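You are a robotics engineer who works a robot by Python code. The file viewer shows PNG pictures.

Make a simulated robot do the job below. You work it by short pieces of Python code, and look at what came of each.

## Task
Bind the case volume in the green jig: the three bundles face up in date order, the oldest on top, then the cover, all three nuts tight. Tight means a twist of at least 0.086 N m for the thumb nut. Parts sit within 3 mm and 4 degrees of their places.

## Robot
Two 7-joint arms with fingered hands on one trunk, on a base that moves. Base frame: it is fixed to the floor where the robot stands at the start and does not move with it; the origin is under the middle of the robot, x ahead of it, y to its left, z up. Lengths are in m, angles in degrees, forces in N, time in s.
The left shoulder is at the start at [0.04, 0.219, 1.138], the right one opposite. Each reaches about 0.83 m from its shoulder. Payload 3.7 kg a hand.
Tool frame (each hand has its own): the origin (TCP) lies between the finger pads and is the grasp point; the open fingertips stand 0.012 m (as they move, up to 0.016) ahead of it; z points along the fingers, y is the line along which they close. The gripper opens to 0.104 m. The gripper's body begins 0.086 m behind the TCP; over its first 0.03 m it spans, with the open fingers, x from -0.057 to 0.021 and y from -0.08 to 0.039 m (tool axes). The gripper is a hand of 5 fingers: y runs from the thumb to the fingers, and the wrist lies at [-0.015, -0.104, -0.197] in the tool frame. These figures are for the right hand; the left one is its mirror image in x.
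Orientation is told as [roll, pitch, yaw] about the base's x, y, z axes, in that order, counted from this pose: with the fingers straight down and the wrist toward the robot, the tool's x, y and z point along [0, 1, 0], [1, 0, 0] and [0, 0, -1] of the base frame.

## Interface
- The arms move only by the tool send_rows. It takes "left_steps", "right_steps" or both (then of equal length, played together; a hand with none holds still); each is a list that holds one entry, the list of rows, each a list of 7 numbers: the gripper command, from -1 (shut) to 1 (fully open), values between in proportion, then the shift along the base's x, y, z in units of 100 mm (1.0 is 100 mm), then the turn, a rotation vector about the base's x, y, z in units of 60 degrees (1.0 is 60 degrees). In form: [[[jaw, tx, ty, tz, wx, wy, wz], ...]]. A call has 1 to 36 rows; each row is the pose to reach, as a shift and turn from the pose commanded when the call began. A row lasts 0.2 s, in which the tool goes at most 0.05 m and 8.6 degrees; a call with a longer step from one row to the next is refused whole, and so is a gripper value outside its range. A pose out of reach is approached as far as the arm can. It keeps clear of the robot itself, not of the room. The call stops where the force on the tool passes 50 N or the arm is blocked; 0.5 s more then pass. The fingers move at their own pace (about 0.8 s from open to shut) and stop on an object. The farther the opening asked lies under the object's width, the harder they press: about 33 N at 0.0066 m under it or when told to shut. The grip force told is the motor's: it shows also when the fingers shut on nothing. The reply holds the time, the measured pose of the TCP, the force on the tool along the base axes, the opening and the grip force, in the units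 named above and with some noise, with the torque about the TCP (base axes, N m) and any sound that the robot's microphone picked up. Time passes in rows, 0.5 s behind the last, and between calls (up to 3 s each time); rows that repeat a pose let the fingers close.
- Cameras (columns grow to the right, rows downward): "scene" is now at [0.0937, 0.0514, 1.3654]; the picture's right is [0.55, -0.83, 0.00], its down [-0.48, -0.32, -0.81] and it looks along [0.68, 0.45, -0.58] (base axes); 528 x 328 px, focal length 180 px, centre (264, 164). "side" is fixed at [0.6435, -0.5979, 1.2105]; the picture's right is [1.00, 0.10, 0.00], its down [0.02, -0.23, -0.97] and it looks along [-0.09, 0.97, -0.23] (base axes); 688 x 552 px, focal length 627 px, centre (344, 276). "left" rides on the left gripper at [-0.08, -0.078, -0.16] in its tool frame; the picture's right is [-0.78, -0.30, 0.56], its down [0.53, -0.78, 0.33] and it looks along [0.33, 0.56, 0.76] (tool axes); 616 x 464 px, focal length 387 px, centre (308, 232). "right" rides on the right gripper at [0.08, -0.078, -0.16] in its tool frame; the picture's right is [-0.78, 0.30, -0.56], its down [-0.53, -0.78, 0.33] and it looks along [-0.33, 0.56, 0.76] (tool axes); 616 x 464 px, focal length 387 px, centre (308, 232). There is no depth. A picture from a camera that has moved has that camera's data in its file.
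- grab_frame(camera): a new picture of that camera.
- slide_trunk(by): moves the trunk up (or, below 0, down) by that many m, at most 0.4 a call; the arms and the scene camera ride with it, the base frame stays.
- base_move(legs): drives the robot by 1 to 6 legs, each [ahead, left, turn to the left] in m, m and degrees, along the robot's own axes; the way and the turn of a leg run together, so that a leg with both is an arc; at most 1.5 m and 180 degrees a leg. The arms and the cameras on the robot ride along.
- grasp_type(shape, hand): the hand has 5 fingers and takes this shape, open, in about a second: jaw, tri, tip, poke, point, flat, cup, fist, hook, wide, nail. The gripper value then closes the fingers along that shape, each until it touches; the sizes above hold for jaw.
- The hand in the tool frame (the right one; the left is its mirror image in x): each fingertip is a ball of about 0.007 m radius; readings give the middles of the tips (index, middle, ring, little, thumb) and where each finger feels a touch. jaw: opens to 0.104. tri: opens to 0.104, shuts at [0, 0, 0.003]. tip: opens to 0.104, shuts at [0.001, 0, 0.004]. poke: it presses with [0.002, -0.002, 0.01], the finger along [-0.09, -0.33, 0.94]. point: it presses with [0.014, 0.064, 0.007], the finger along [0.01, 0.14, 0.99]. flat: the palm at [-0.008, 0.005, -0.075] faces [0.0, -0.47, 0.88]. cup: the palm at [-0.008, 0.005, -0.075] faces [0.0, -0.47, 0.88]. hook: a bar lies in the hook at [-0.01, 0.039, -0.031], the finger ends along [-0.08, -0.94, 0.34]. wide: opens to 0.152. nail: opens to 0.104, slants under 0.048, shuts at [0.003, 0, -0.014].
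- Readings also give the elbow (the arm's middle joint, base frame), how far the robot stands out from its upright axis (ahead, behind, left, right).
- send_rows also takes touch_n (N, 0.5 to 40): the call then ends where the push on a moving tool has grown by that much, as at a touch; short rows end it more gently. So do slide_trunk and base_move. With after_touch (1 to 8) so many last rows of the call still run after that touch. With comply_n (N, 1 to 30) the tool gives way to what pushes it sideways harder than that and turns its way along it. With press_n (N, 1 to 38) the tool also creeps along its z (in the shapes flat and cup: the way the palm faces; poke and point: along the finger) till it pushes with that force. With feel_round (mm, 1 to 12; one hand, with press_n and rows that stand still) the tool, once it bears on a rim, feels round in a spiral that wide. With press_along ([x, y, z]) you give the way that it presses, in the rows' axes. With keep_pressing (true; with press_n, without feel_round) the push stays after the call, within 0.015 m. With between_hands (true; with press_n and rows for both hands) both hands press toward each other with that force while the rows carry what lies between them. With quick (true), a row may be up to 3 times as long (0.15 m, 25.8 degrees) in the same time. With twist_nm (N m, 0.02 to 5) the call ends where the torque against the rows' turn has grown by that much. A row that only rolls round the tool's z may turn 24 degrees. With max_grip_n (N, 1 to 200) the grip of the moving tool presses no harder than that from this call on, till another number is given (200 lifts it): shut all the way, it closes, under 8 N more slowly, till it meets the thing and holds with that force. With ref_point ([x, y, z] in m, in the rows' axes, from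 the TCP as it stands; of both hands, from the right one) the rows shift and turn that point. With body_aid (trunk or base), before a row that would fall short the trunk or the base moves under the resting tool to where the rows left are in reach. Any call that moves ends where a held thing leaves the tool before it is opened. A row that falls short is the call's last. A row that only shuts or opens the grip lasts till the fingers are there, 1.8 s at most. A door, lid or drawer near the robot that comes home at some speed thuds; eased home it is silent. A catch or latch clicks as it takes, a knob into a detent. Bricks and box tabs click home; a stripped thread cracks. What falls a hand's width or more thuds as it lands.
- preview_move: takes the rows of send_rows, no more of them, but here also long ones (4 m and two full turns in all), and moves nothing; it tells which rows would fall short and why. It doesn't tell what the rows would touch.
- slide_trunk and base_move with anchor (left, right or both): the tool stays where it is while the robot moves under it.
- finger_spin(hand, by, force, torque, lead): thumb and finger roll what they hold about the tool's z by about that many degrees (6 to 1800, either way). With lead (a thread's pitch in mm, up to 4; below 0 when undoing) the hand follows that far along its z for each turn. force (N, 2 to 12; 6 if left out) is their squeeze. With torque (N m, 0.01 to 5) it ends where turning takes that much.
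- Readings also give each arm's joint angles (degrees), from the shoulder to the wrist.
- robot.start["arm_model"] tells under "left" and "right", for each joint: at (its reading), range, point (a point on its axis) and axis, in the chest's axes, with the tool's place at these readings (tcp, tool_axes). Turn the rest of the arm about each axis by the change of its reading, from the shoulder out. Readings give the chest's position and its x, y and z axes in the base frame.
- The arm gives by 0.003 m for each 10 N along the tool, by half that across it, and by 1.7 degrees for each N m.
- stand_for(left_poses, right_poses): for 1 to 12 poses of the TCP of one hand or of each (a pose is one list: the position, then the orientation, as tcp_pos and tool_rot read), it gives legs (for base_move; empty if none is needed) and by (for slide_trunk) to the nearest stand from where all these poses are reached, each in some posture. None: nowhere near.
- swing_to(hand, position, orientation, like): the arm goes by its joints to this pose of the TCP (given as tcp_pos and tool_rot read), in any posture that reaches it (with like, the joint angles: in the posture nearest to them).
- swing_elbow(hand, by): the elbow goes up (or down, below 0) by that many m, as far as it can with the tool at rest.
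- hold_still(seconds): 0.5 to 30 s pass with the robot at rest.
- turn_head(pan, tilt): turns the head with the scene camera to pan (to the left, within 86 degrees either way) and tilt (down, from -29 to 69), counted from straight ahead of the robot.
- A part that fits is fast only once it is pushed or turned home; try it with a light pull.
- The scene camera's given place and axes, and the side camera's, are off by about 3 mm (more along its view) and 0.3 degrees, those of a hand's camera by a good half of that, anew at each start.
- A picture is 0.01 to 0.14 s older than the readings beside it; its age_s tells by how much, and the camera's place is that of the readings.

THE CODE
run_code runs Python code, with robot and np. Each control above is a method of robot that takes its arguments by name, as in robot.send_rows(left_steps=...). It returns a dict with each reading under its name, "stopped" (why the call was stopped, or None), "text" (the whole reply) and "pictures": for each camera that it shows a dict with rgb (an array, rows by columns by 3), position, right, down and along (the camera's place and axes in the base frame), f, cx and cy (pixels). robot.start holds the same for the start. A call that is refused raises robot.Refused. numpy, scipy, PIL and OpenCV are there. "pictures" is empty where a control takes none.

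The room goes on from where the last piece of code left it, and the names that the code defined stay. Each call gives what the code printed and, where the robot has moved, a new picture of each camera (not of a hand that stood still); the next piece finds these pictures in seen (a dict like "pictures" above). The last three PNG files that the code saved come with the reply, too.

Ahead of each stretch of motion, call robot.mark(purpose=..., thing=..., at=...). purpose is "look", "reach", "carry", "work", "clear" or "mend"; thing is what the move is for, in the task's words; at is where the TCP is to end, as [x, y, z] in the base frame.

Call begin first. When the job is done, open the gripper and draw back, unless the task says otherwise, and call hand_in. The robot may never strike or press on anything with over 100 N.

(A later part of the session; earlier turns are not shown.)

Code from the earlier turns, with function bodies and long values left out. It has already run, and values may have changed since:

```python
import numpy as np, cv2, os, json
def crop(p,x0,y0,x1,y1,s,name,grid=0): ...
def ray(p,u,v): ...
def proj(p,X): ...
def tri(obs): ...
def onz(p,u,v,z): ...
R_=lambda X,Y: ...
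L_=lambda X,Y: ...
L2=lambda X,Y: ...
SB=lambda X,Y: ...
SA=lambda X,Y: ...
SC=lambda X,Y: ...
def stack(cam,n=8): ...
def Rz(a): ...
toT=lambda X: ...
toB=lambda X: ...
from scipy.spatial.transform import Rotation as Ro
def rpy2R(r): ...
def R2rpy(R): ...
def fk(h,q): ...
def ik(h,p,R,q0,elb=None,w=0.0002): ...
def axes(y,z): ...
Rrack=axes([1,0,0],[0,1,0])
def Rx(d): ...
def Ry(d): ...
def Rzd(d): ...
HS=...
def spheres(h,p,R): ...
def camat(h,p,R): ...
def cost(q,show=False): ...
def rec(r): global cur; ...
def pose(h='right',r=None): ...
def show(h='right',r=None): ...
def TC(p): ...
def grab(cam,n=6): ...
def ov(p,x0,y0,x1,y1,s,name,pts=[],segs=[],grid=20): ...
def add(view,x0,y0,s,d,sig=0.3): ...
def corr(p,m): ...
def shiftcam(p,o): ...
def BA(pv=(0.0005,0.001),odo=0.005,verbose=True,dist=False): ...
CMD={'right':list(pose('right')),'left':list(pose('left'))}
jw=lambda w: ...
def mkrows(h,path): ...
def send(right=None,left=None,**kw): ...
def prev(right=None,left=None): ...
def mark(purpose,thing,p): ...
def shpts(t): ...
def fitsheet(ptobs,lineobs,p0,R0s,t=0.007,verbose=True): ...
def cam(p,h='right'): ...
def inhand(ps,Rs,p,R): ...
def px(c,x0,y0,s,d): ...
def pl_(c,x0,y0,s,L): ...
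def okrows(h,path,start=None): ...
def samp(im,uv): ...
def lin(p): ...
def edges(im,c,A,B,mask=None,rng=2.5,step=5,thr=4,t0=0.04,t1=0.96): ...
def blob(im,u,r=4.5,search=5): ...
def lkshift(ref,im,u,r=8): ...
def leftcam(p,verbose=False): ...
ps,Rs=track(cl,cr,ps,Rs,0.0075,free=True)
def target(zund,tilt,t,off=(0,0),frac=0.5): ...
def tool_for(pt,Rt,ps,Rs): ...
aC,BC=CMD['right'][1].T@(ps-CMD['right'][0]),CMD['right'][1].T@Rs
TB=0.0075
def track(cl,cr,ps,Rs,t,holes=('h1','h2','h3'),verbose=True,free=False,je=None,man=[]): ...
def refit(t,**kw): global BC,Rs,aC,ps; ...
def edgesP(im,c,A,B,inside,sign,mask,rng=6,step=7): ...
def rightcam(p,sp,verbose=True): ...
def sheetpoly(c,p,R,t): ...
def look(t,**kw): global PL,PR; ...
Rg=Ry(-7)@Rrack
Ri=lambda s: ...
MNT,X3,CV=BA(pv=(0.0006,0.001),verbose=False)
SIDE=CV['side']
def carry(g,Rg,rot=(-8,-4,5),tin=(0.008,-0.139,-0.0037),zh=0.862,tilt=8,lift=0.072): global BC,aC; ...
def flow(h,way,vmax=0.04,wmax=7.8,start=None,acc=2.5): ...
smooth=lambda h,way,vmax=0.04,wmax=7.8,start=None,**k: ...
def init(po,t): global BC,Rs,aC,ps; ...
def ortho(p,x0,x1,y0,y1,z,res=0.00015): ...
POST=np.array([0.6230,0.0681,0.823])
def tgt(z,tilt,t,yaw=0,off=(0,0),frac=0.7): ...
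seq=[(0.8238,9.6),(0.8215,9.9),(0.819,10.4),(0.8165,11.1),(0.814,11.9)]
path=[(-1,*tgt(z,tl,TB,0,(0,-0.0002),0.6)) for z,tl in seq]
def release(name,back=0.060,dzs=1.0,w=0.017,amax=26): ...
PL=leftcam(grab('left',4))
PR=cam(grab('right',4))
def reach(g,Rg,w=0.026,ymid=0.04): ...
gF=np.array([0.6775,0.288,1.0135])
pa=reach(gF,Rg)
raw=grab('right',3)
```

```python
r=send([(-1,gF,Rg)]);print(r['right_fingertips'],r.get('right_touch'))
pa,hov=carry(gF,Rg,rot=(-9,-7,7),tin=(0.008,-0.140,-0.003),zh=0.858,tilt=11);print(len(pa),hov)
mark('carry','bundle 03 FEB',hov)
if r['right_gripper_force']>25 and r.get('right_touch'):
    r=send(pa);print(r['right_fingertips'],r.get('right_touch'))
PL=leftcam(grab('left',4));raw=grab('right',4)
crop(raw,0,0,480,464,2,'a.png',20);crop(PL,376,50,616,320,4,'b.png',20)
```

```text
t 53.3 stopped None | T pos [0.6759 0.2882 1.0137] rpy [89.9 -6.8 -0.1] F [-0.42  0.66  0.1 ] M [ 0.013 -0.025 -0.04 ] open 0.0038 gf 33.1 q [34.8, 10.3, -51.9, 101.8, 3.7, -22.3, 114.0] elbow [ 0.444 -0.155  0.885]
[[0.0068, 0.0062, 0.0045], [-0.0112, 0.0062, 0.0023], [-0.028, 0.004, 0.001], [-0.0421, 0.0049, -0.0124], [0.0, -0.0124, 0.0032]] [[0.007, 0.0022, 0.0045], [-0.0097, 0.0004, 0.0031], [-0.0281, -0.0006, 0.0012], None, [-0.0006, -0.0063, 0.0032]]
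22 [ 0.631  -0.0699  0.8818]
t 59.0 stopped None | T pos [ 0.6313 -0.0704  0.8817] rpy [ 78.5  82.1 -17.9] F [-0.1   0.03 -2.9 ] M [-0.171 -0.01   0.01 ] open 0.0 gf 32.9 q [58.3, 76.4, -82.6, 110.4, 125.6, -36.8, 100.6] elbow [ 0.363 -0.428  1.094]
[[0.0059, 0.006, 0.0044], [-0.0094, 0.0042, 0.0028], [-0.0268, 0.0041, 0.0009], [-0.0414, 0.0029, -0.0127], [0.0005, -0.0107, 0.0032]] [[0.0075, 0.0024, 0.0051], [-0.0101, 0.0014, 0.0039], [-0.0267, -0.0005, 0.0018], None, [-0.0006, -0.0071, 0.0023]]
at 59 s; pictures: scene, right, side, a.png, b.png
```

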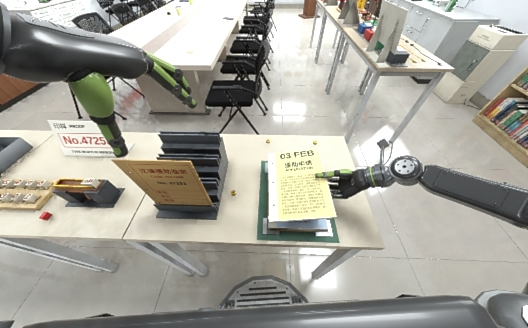

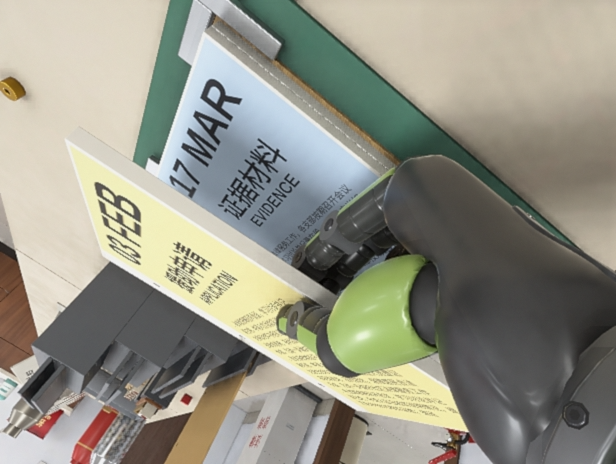

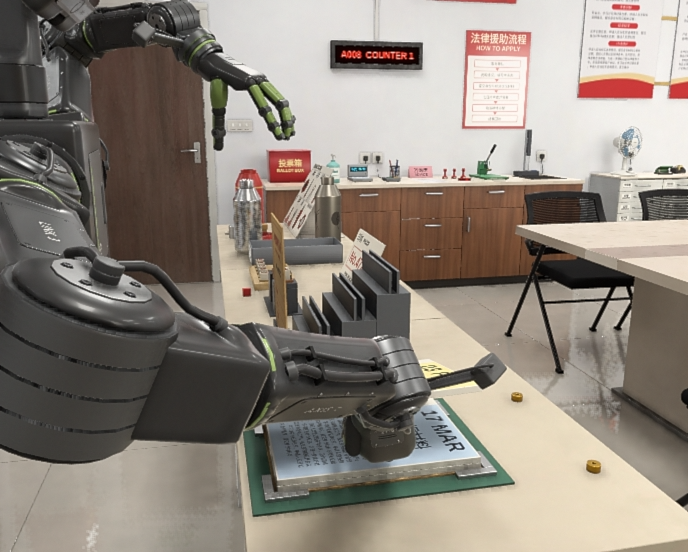

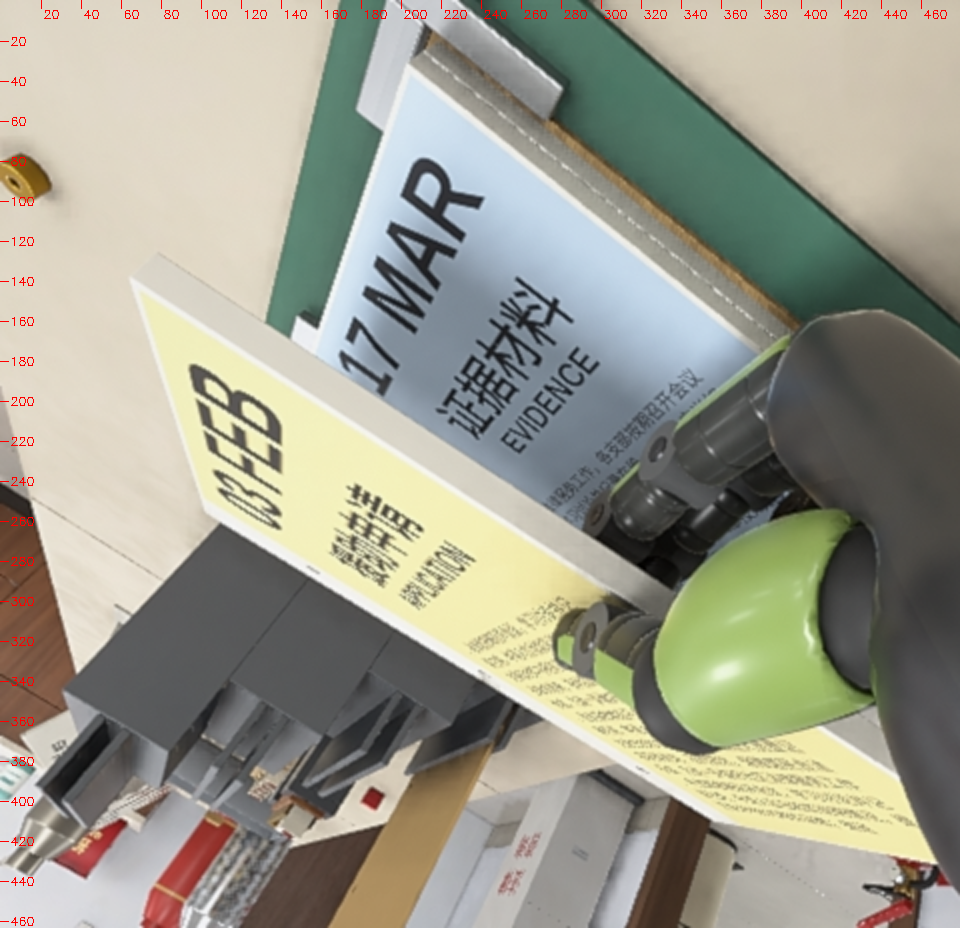

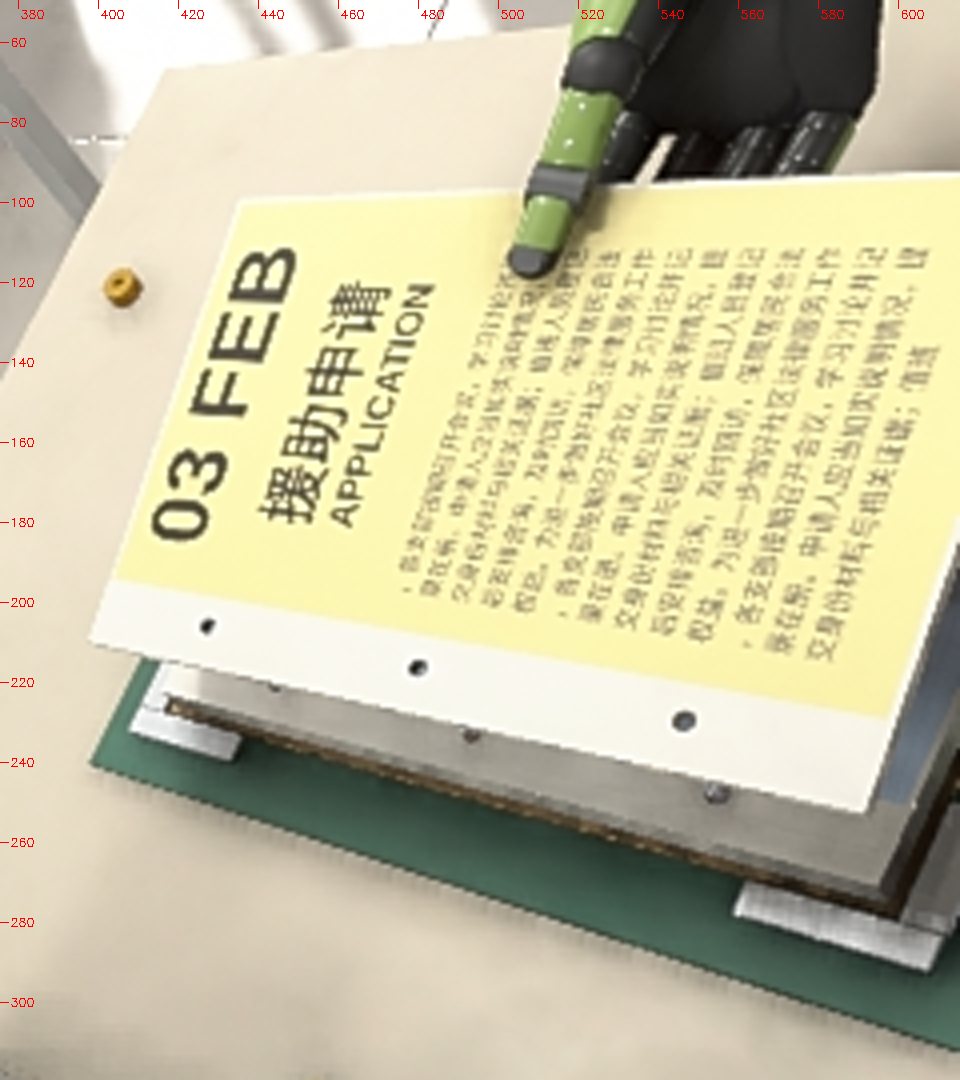

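```python
c=cam(raw)
init(px(PL,376,50,4,dict(h1=(208,626),h2=(417,667),h3=(684,721),tL=(88,640),bL=(866,810),tR=(237,198)))+px(c,0,0,2,dict(tR=(130,278),tRb=(160,253),tL=(205,511),bL=(713,822),h2=(484,674))),TB)
PR=rightcam(raw,sheetpoly(c,ps,Rs,TB));refit(TB,je=[],free=True)
print(np.array([(Rs.T@(pose()[0]+pose()[1]@np.array(t)-ps)) for t in cur['right_fingertips']]))
for z,tl in[(0.8275,10),(0.824,10.5),(0.815,12.5),(0.815,13.5)]: print(z,tl,tgt(z,tl,TB)[0])
```

```text
res [ 0.3  0.1  0.6  0.5  0.5  0.6  0.3  0.2  0.1  1.8  1.5 -0.3  0.1 -0.1 -1.1 -0.2 -0.5 -0.2  0.2  0.3 -0.3  0.2] sd mm [0.09 0.15 0.14] deg [0.08 0.08 0.05]
before [0.69, 1.08, -0.12, 0.53, 0.84] after [0.25, 0.12, -0.6, -0.53, 0.03] moved [-0.12 -0.5  -0.25] [0.01 0.03 0.  ]
holes px [-0.05 -0.03  0.04  0.07  0.02 -0.01] edges {'lbLbR': (11, 0.12), 'ltLbL': (37, 0.08), 'ltRbR': (13, -0.04), 'ltRtL': (22, 0.12), 'rbLbR': (13, -0.01), 'rtLbL': (40, 0.09), 'rtRtL': (17, -0.26), 'rtRbbRb': (32, 0.06)}
cam shift [-0.72 -0.22 -0.42] [ 0.01 -0.04  0.02] dims [ 0.02 -0.16 -0.12]
sheet [0.6193 0.0692 0.8639] rot [-10.21  -1.73   1.82]
hole centres minus post tips (mm): [[-3.7, 3.2, 39.4], [-3.6, 0.4, 37.2], [-3.5, -2.3, 35.0]]
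in hand [-0.0288  0.0104  0.1373] [-7.99 -8.73  5.29]
[[ 0.0148 -0.1367 -0.0124]
 [-0.0007 -0.1361 -0.0121]
 [-0.0181 -0.1352 -0.0137]
 [-0.0346 -0.1463 -0.0156]
 [ 0.0076 -0.1392  0.0035]]
0.8275 10 [ 0.6304 -0.0705  0.852 ]
0.824 10.5 [ 0.6304 -0.0703  0.8497]
0.815 12.5 [ 0.6304 -0.0694  0.8455]
0.815 13.5 [ 0.6304 -0.0689  0.8479]
at 59 s; pictures: a.png, b.png
```

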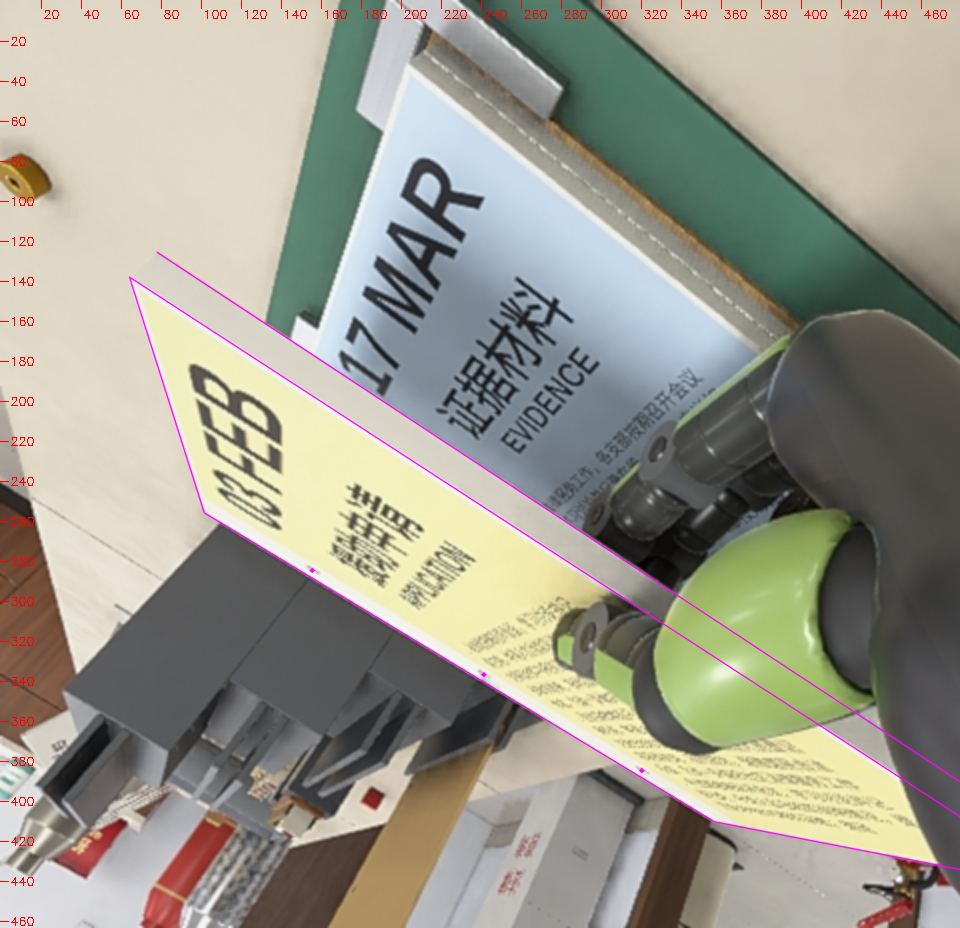

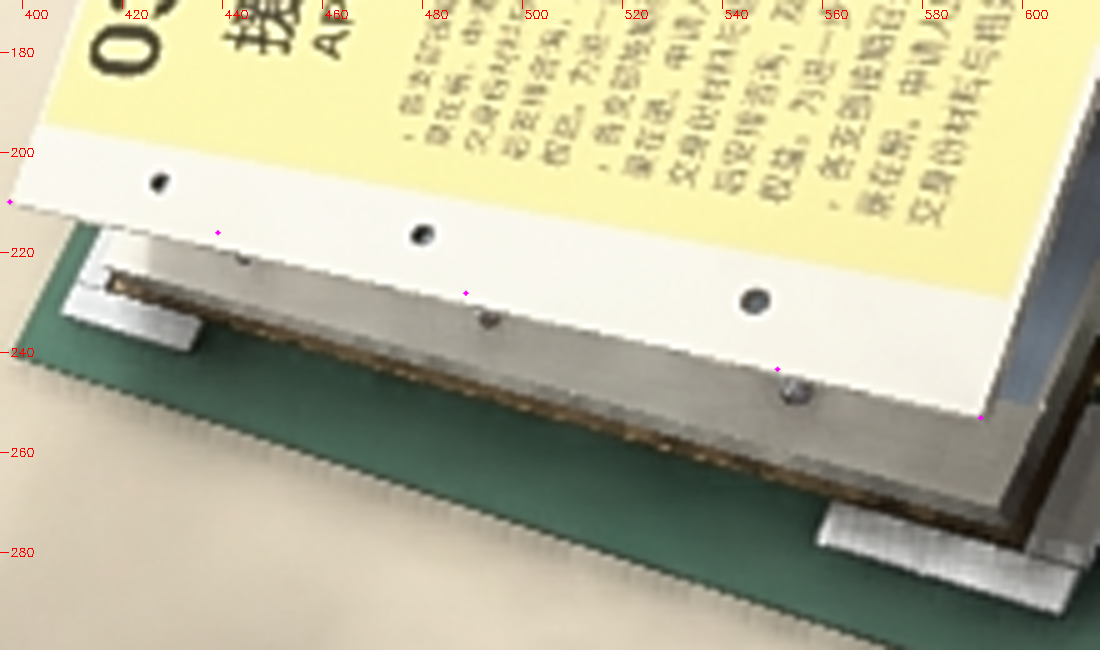

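```python
p,R=tgt(0.8272,10.5,TB,0.6,(-0.0022,-0.0006));print(p)
mark('carry','bundle 03 FEB',p)
r=send(smooth('right',[(-1,p,R)],vmax=0.014))
look(TB)
```

```text
[ 0.6297 -0.0708  0.8529]
t 60.4 stopped None | T pos [ 0.6299 -0.0733  0.853 ] rpy [ 71.2  83.3 -26.5] F [ 0.24  0.76 -3.1 ] M [-0.177  0.003  0.02 ] open 0.0 gf 33.2 q [55.3, 74.8, -83.7, 108.4, 125.3, -34.3, 99.5] elbow [ 0.362 -0.422  1.082]
before [2.0, 0.99, 1.76, 0.12, 0.86] after [0.44, 0.26, -0.6, -0.68, 0.11] moved [-1.34 -0.05 -0.58] [-0.02  0.1  -0.01]
holes px [-0.08 -0.04 -0.07  0.01  0.1   0.07] edges {'lbLbR': (10, -0.22), 'ltLbL': (36, 0.2), 'ltRbR': (11, -0.32), 'ltRtL': (21, 0.23), 'rbLbR': (13, -0.01), 'rtLbL': (40, 0.05), 'rtRtL': (15, -0.5), 'rtRbbRb': (32, -0.04)}
cam shift [-1.   -0.87 -0.74] [ 0.03 -0.03  0.04] dims [-0. -0. -0.]
sheet [0.622  0.0684 0.8336] rot [-10.76  -0.32   0.29]
hole centres minus post tips (mm): [[-1.0, 0.0, 7.4], [-1.0, -0.4, 6.9], [-1.0, -0.8, 6.5]]
in hand [-0.0278  0.0114  0.1375] [-8.25 -8.43  5.01]
at 60 s; pictures: scene, right, side, a.png, b.png
```

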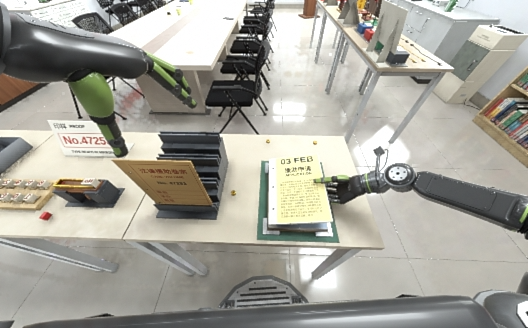

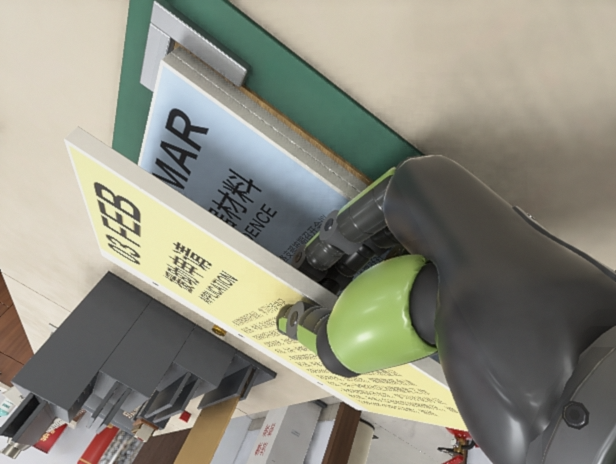

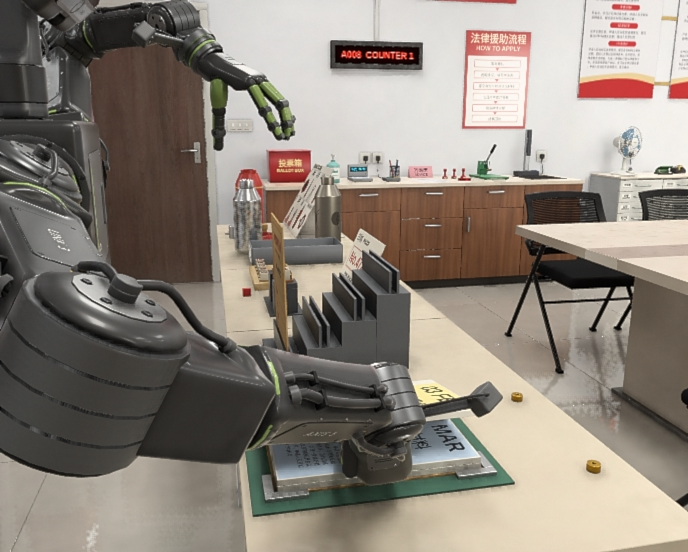

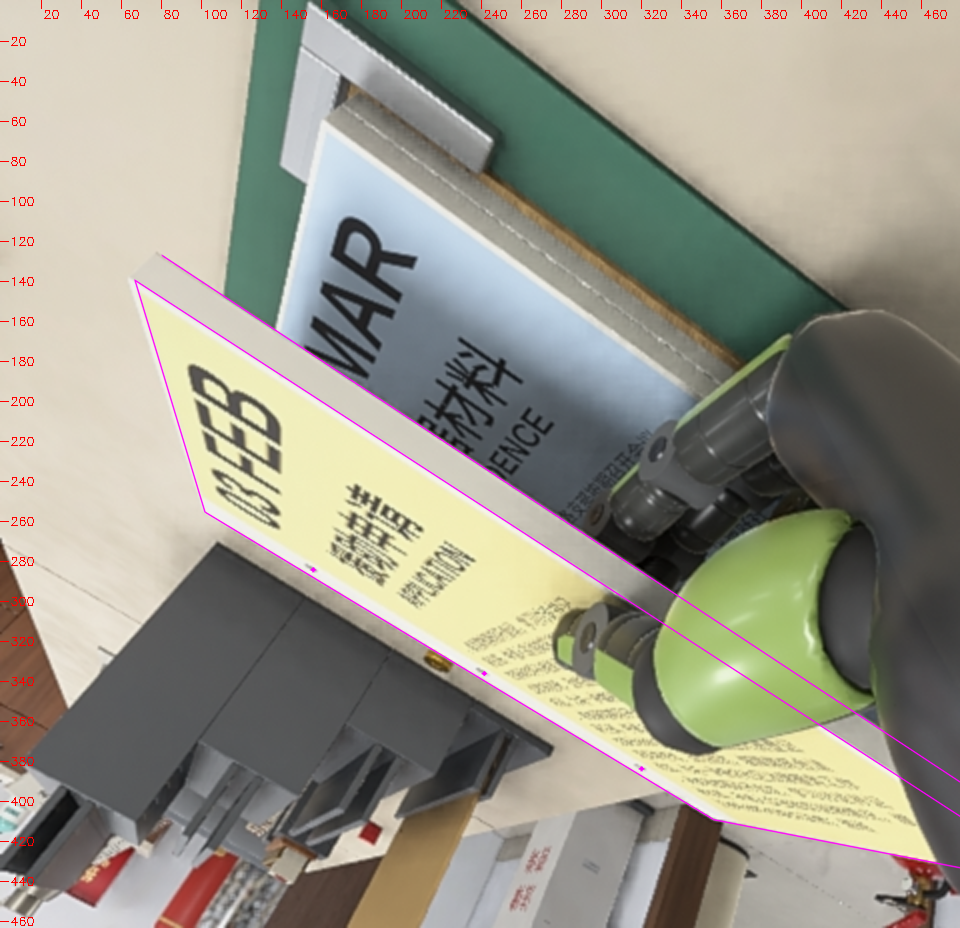

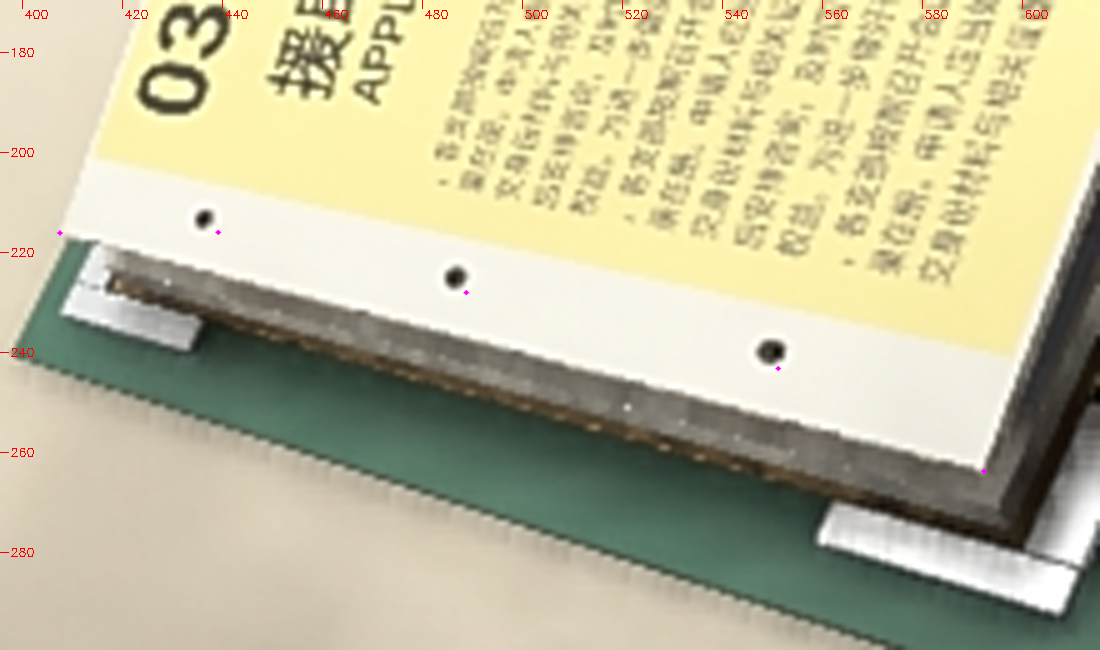

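```python
aC=aC+np.array([0.0,-0.0005,0.0])
refit(TB,je=[],man=[(1,'tR',65.0,138.8)]*4+[(1,'tRb',79.8,126.5)]*2)
seq=[(0.8255,10.8),(0.8235,11.0),(0.8212,11.6),(0.8188,12.4),(0.8163,13.3)]
path=[(-1,*tgt(z,tl,TB,0.05,(-0.0002,0.0),0.6)) for z,tl in seq]
print([q[1] for q in path],CMD['right'][0])
r=send(path,touch_n=3)
look(TB,holes=())
```

```text
holes px [-0.08 -0.07 -0.07  0.    0.09  0.07] edges {'lbLbR': (10, -0.2), 'ltLbL': (36, 0.21), 'ltRbR': (11, -0.3), 'ltRtL': (21, 0.22), 'rbLbR': (13, 0.06), 'rtLbL': (40, -0.03), 'rtRtL': (16, 0.61), 'rtRbbRb': (32, -0.16)}
cam shift [-0.79 -0.66 -0.13] [ 0.02 -0.01  0.03] dims [ 0. -0. -0.]
sheet [0.622  0.0683 0.8335] rot [-10.8   -0.35   0.28]
hole centres minus post tips (mm): [[-0.9, -0.0, 7.3], [-0.9, -0.5, 6.8], [-0.9, -0.9, 6.4]]
in hand [-0.0277  0.0116  0.1374] [-8.29 -8.42  4.98]
[array([ 0.6299, -0.0702,  0.8522]), array([ 0.6299, -0.0701,  0.8507]), array([ 0.6299, -0.0699,  0.8498]), array([ 0.6299, -0.0695,  0.8493]), array([ 0.6299, -0.0691,  0.849 ])] [ 0.6297 -0.0708  0.8529]
t 61.9 stopped None | T pos [ 0.6308 -0.0701  0.8504] rpy [ 54.5  82.3 -43.1] F [-0.55 -0.77 -3.7 ] M [-0.141 -0.05   0.   ] open 0.0 gf 33.2 q [57.1, 74.3, -85.0, 109.1, 120.3, -34.6, 104.6] elbow [ 0.364 -0.421  1.082]
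before [1.45, 1.61, 0.9, 0.92, 0.95] after [0.44, 0.37, -0.57, -0.66, -0.25] moved [-0.62 -0.95 -0.21] [ 0.    0.07 -0.04]
holes px [] edges {'lbLbR': (10, -0.11), 'ltLbL': (35, 0.05), 'ltRbR': (11, -0.19), 'ltRtL': (21, 0.08), 'rbLbR': (13, -0.01), 'rtLbL': (40, 0.03), 'rtRtL': (17, -0.16), 'rtRbbRb': (32, -0.06)}
cam shift [-0.76 -0.02 -0.25] [ 0.01 -0.04  0.01] dims [ 0. -0. -0.]
sheet [0.6229 0.0689 0.8239] rot [-13.05  -0.11   0.1 ]
hole centres minus post tips (mm): [[-0.1, 0.1, -2.6], [-0.1, -0.0, -2.7], [-0.1, -0.2, -2.9]]
in hand [-0.0276  0.0113  0.1372] [-8.03 -8.46  4.9 ]
at 62 s; pictures: scene, right, side, a.png, b.png
```

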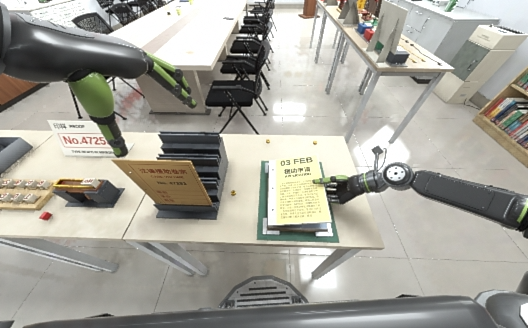

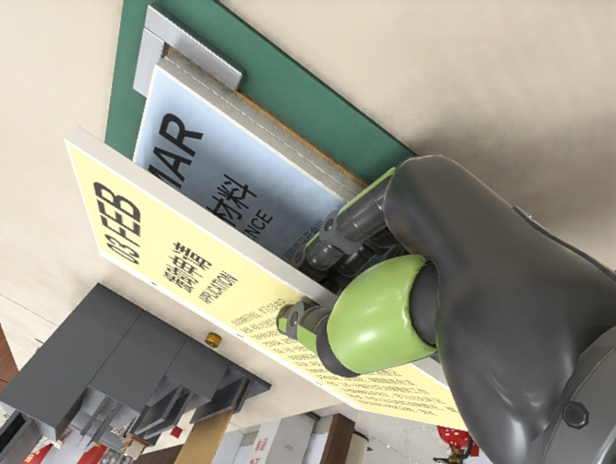

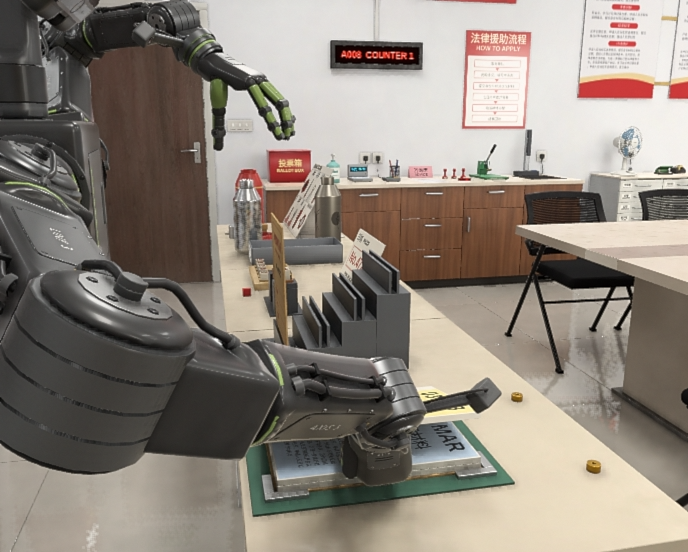

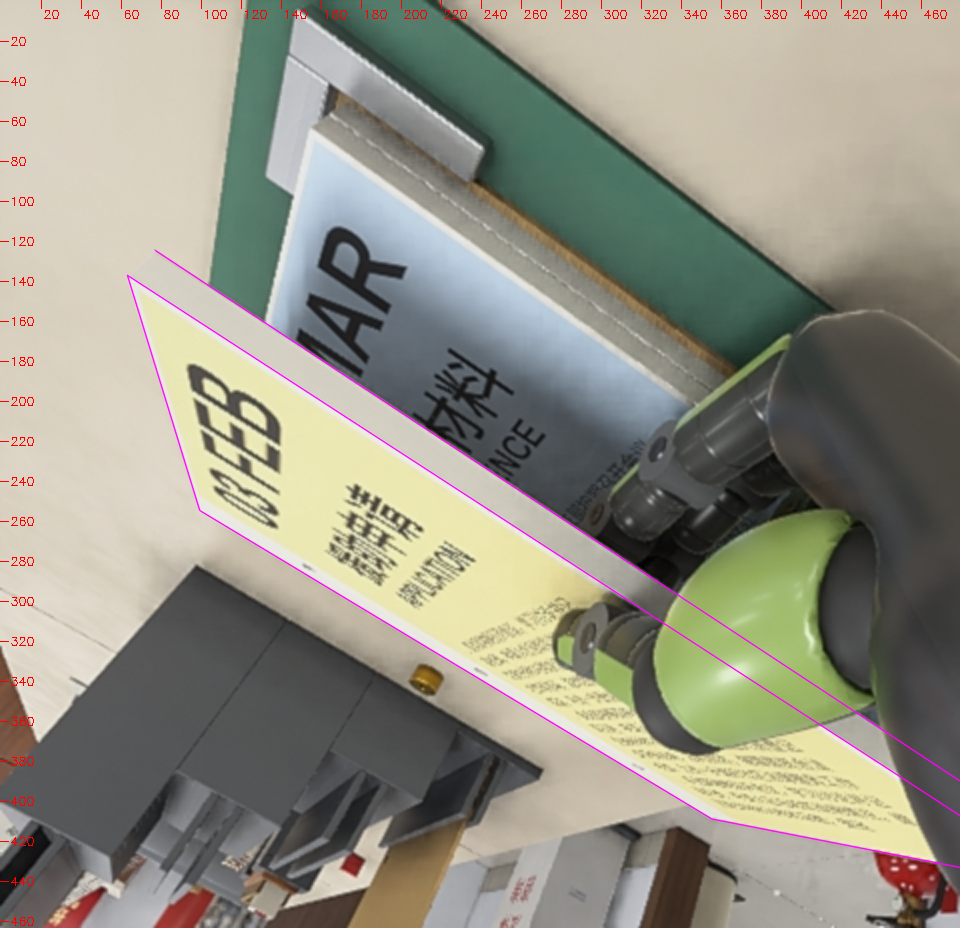

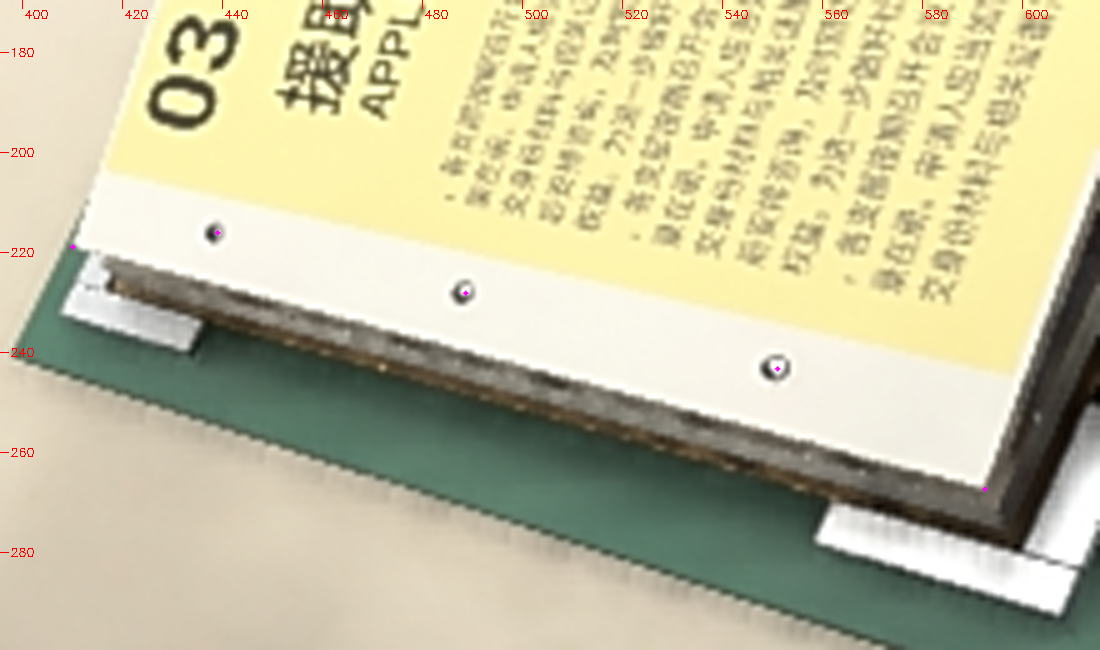

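```python
r=release('bundle 03 FEB',back=0.058,amax=24)
PL=leftcam(grab('left',4));PR=cam(grab('right',4))
crop(PL,376,120,616,320,4.5,'a.png',20);ov(PR,0,300,260,464,4,'b.png',[POST+[a,0,0.8093-POST[2]] for a in(0.08,0,-0.08)]+[POST+[a,0,0] for a in(0.08,0,-0.08)])
PS=dict(SIDE);PS['rgb']=grab('side',6)['rgb']
ov(PS,250,195,340,390,6,'c.png',[X3[k] for k in('CtR','CtL')],grid=10)
print(X3['CtR'],X3['CtL'],X3['Ch2'],X3['Ch3'])
```

```text
t 64.9 stopped None | T pos [ 0.6277 -0.1296  0.8349] rpy [ 18.   60.3 -78.4] F [ 0.54 -0.27  0.2 ] M [-0.016  0.015  0.01 ] open 0.0161 gf 0.0 q [69.3, 77.3, -90.9, 114.3, 89.9, -49.4, 129.8] elbow [ 0.359 -0.426  1.109]
[0.5436 0.2606 1.0495] [0.546  0.4423 1.0445] [0.548  0.4276 0.9179] [0.5497 0.4276 0.8394]
at 65 s; pictures: scene, right, side, a.png, b.png, c.png
```

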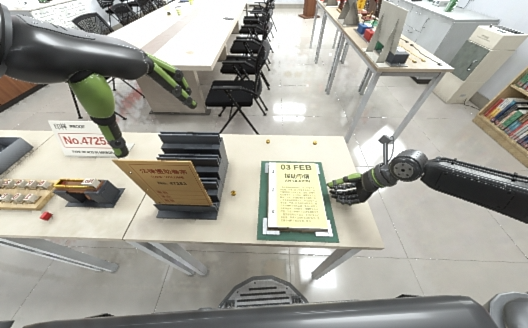

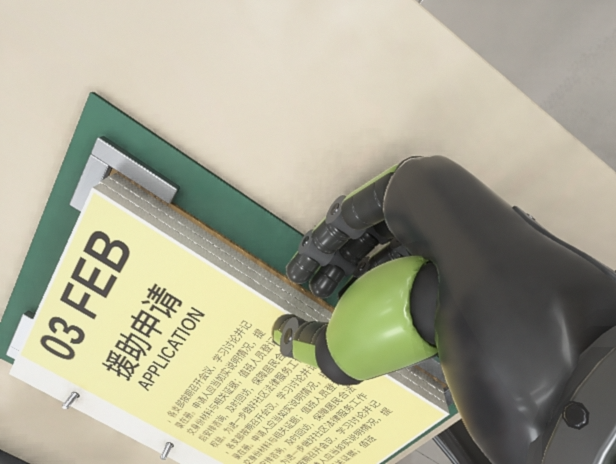

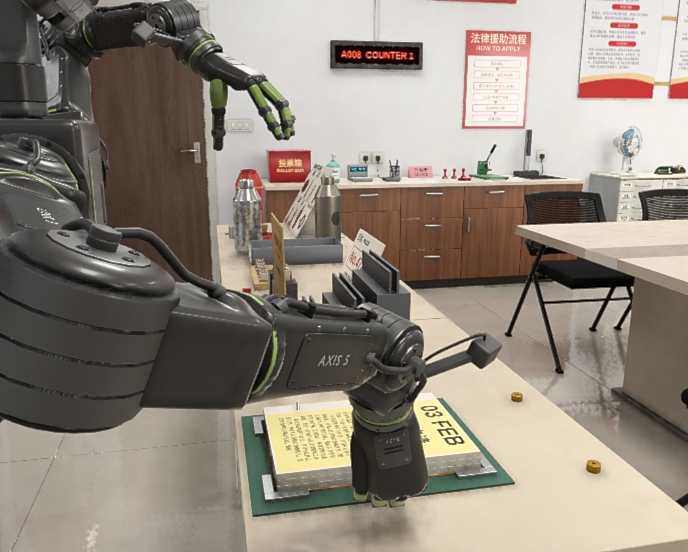

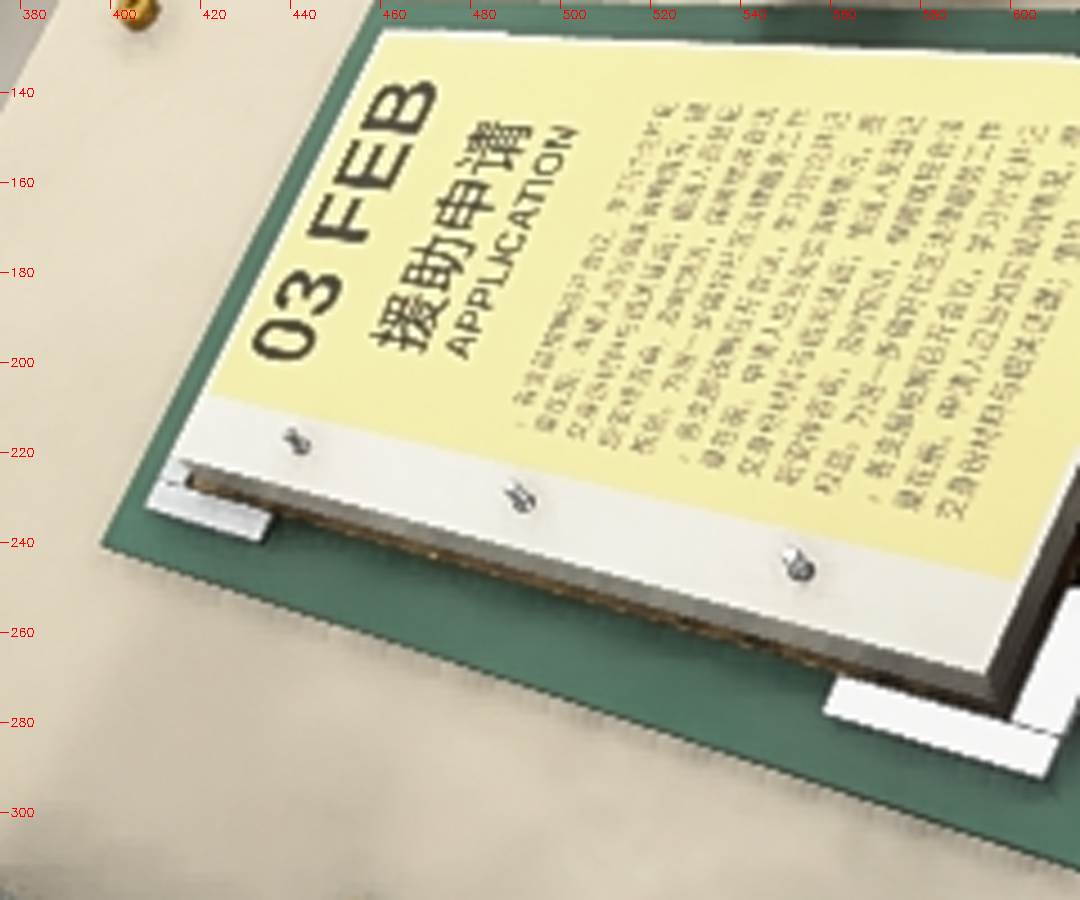

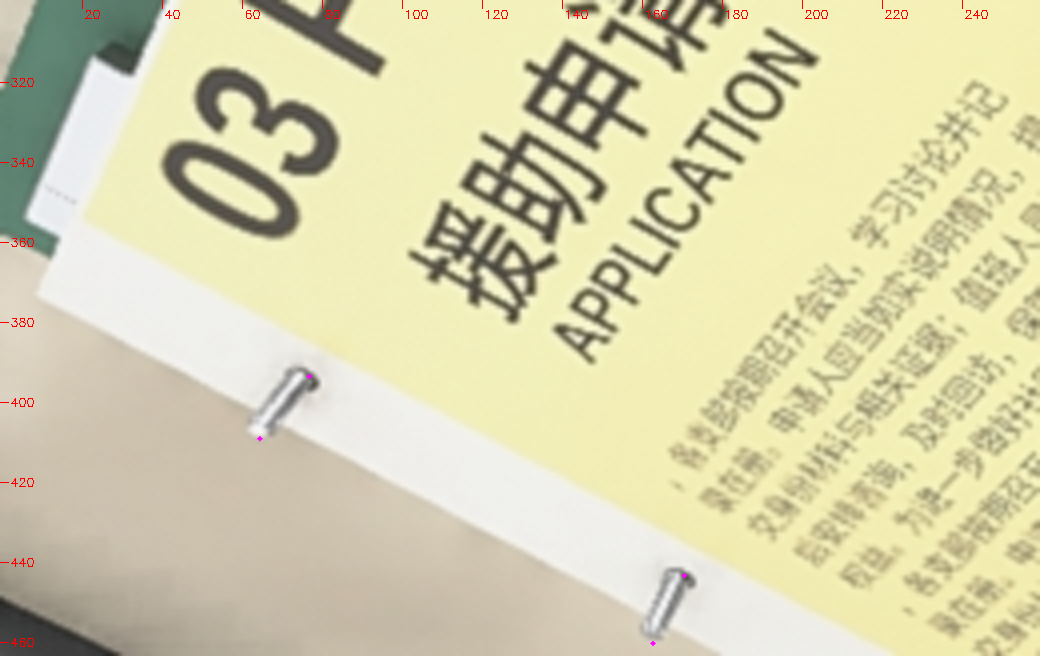

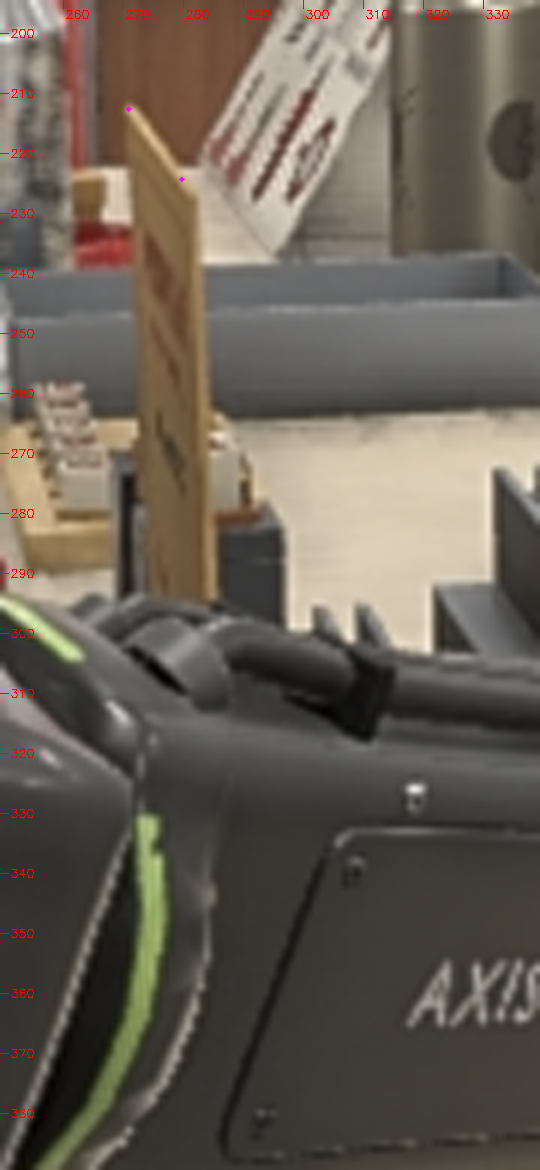

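```python
Rc=Ry(-4)@Rrack;gC=np.array([0.5505,0.2875,0.9225])
pa=reach(gC,Rc,w=0.024)
for q in pa: print(q[1],R2rpy(q[2]).round(),(spheres('right',q[1],q[2])[:,2]-HS[:,3]).min().round(3))
r=prev(pa)
```

```text
[ 0.6293 -0.1271  0.8411] [ 20.  60. -76.] 0.76
[ 0.6273 -0.1271  0.8596] [ 27.  60. -69.] 0.778
[ 0.6233 -0.1271  0.8856] [ 39.  58. -57.] 0.802
[ 0.6176 -0.1223  0.8998] [ 51.  55. -45.] 0.816
[ 0.6109 -0.1043  0.9109] [ 60.  50. -35.] 0.827
[ 0.6039 -0.0787  0.9196] [ 66.  45. -28.] 0.837
[ 0.5972 -0.0498  0.9261] [ 71.  40. -23.] 0.845
[ 0.5906 -0.0194  0.9309] [ 75.  35. -19.] 0.851
[0.5842 0.0113 0.9339] [ 78.  30. -15.] 0.857
[0.578  0.0413 0.935 ] [ 81.  25. -12.] 0.861
[0.5718 0.0688 0.9338] [84. 18. -8.] 0.864
[0.5657 0.0955 0.9314] [86. 12. -6.] 0.867
[0.5597 0.1233 0.9283] [88.  6. -3.] 0.867
[0.5543 0.1542 0.925 ] [89.  0. -1.] 0.853
[0.5508 0.1888 0.9227] [90. -4. -0.] 0.841
[0.5505 0.2247 0.9225] [90. -4. -0.] 0.84
[0.5505 0.2588 0.9225] [90. -4. -0.] 0.84
[0.5505 0.2803 0.9225] [90. -4. -0.] 0.84
[0.5505 0.2875 0.9225] [90. -4. -0.] 0.84
every row is in reach
right fingertips at the last pose, as now bent (base frame): [[0.453, 0.445, 0.93], [0.454, 0.445, 0.913], [0.457, 0.442, 0.897], [0.464, 0.431, 0.881], [0.423, 0.435, 0.922]]
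at 65 s; pictures: scene, side
```

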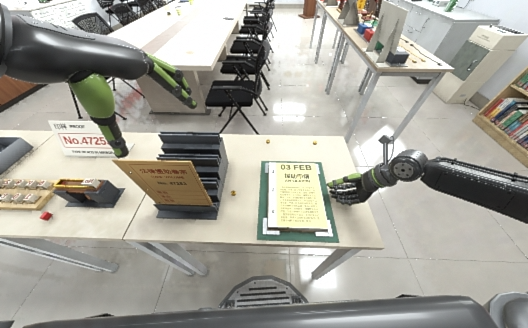

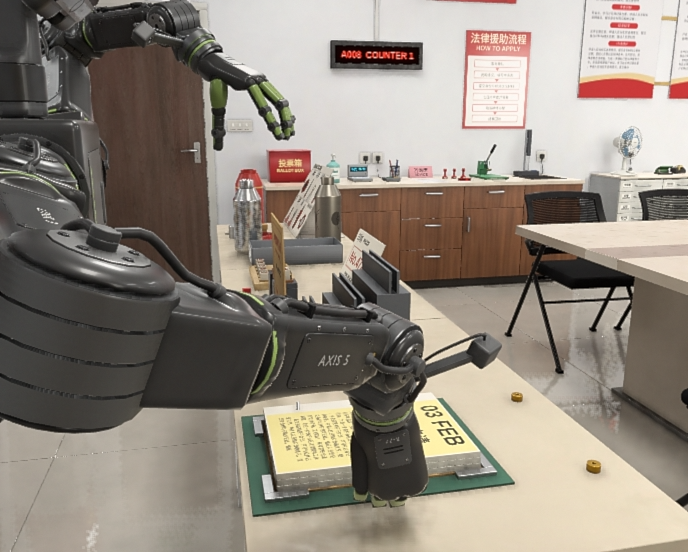

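```python
mark('reach','the cover',gC)
r=send(pa)
raw=grab('right',3);ov(cam(raw),0,0,616,464,2,'a.png',[X3['CtR'],X3['CtL'],X3['Ch2']])
print(r['chest position'])
```

```text
t 69.9 stopped None | T pos [0.5506 0.2852 0.9242] rpy [89.9 -3.8  0.1] F [ 0.21  0.35 -0.6 ] M [-0.01   0.003  0.01 ] open 0.0217 gf 0.0 q [15.6, 14.1, -61.7, 111.9, -33.9, -22.7, 139.0] elbow [ 0.349 -0.181  0.84 ]
[0.1605, 0.1384, 1.1372]
at 70 s; pictures: scene, right, side, a.png
```

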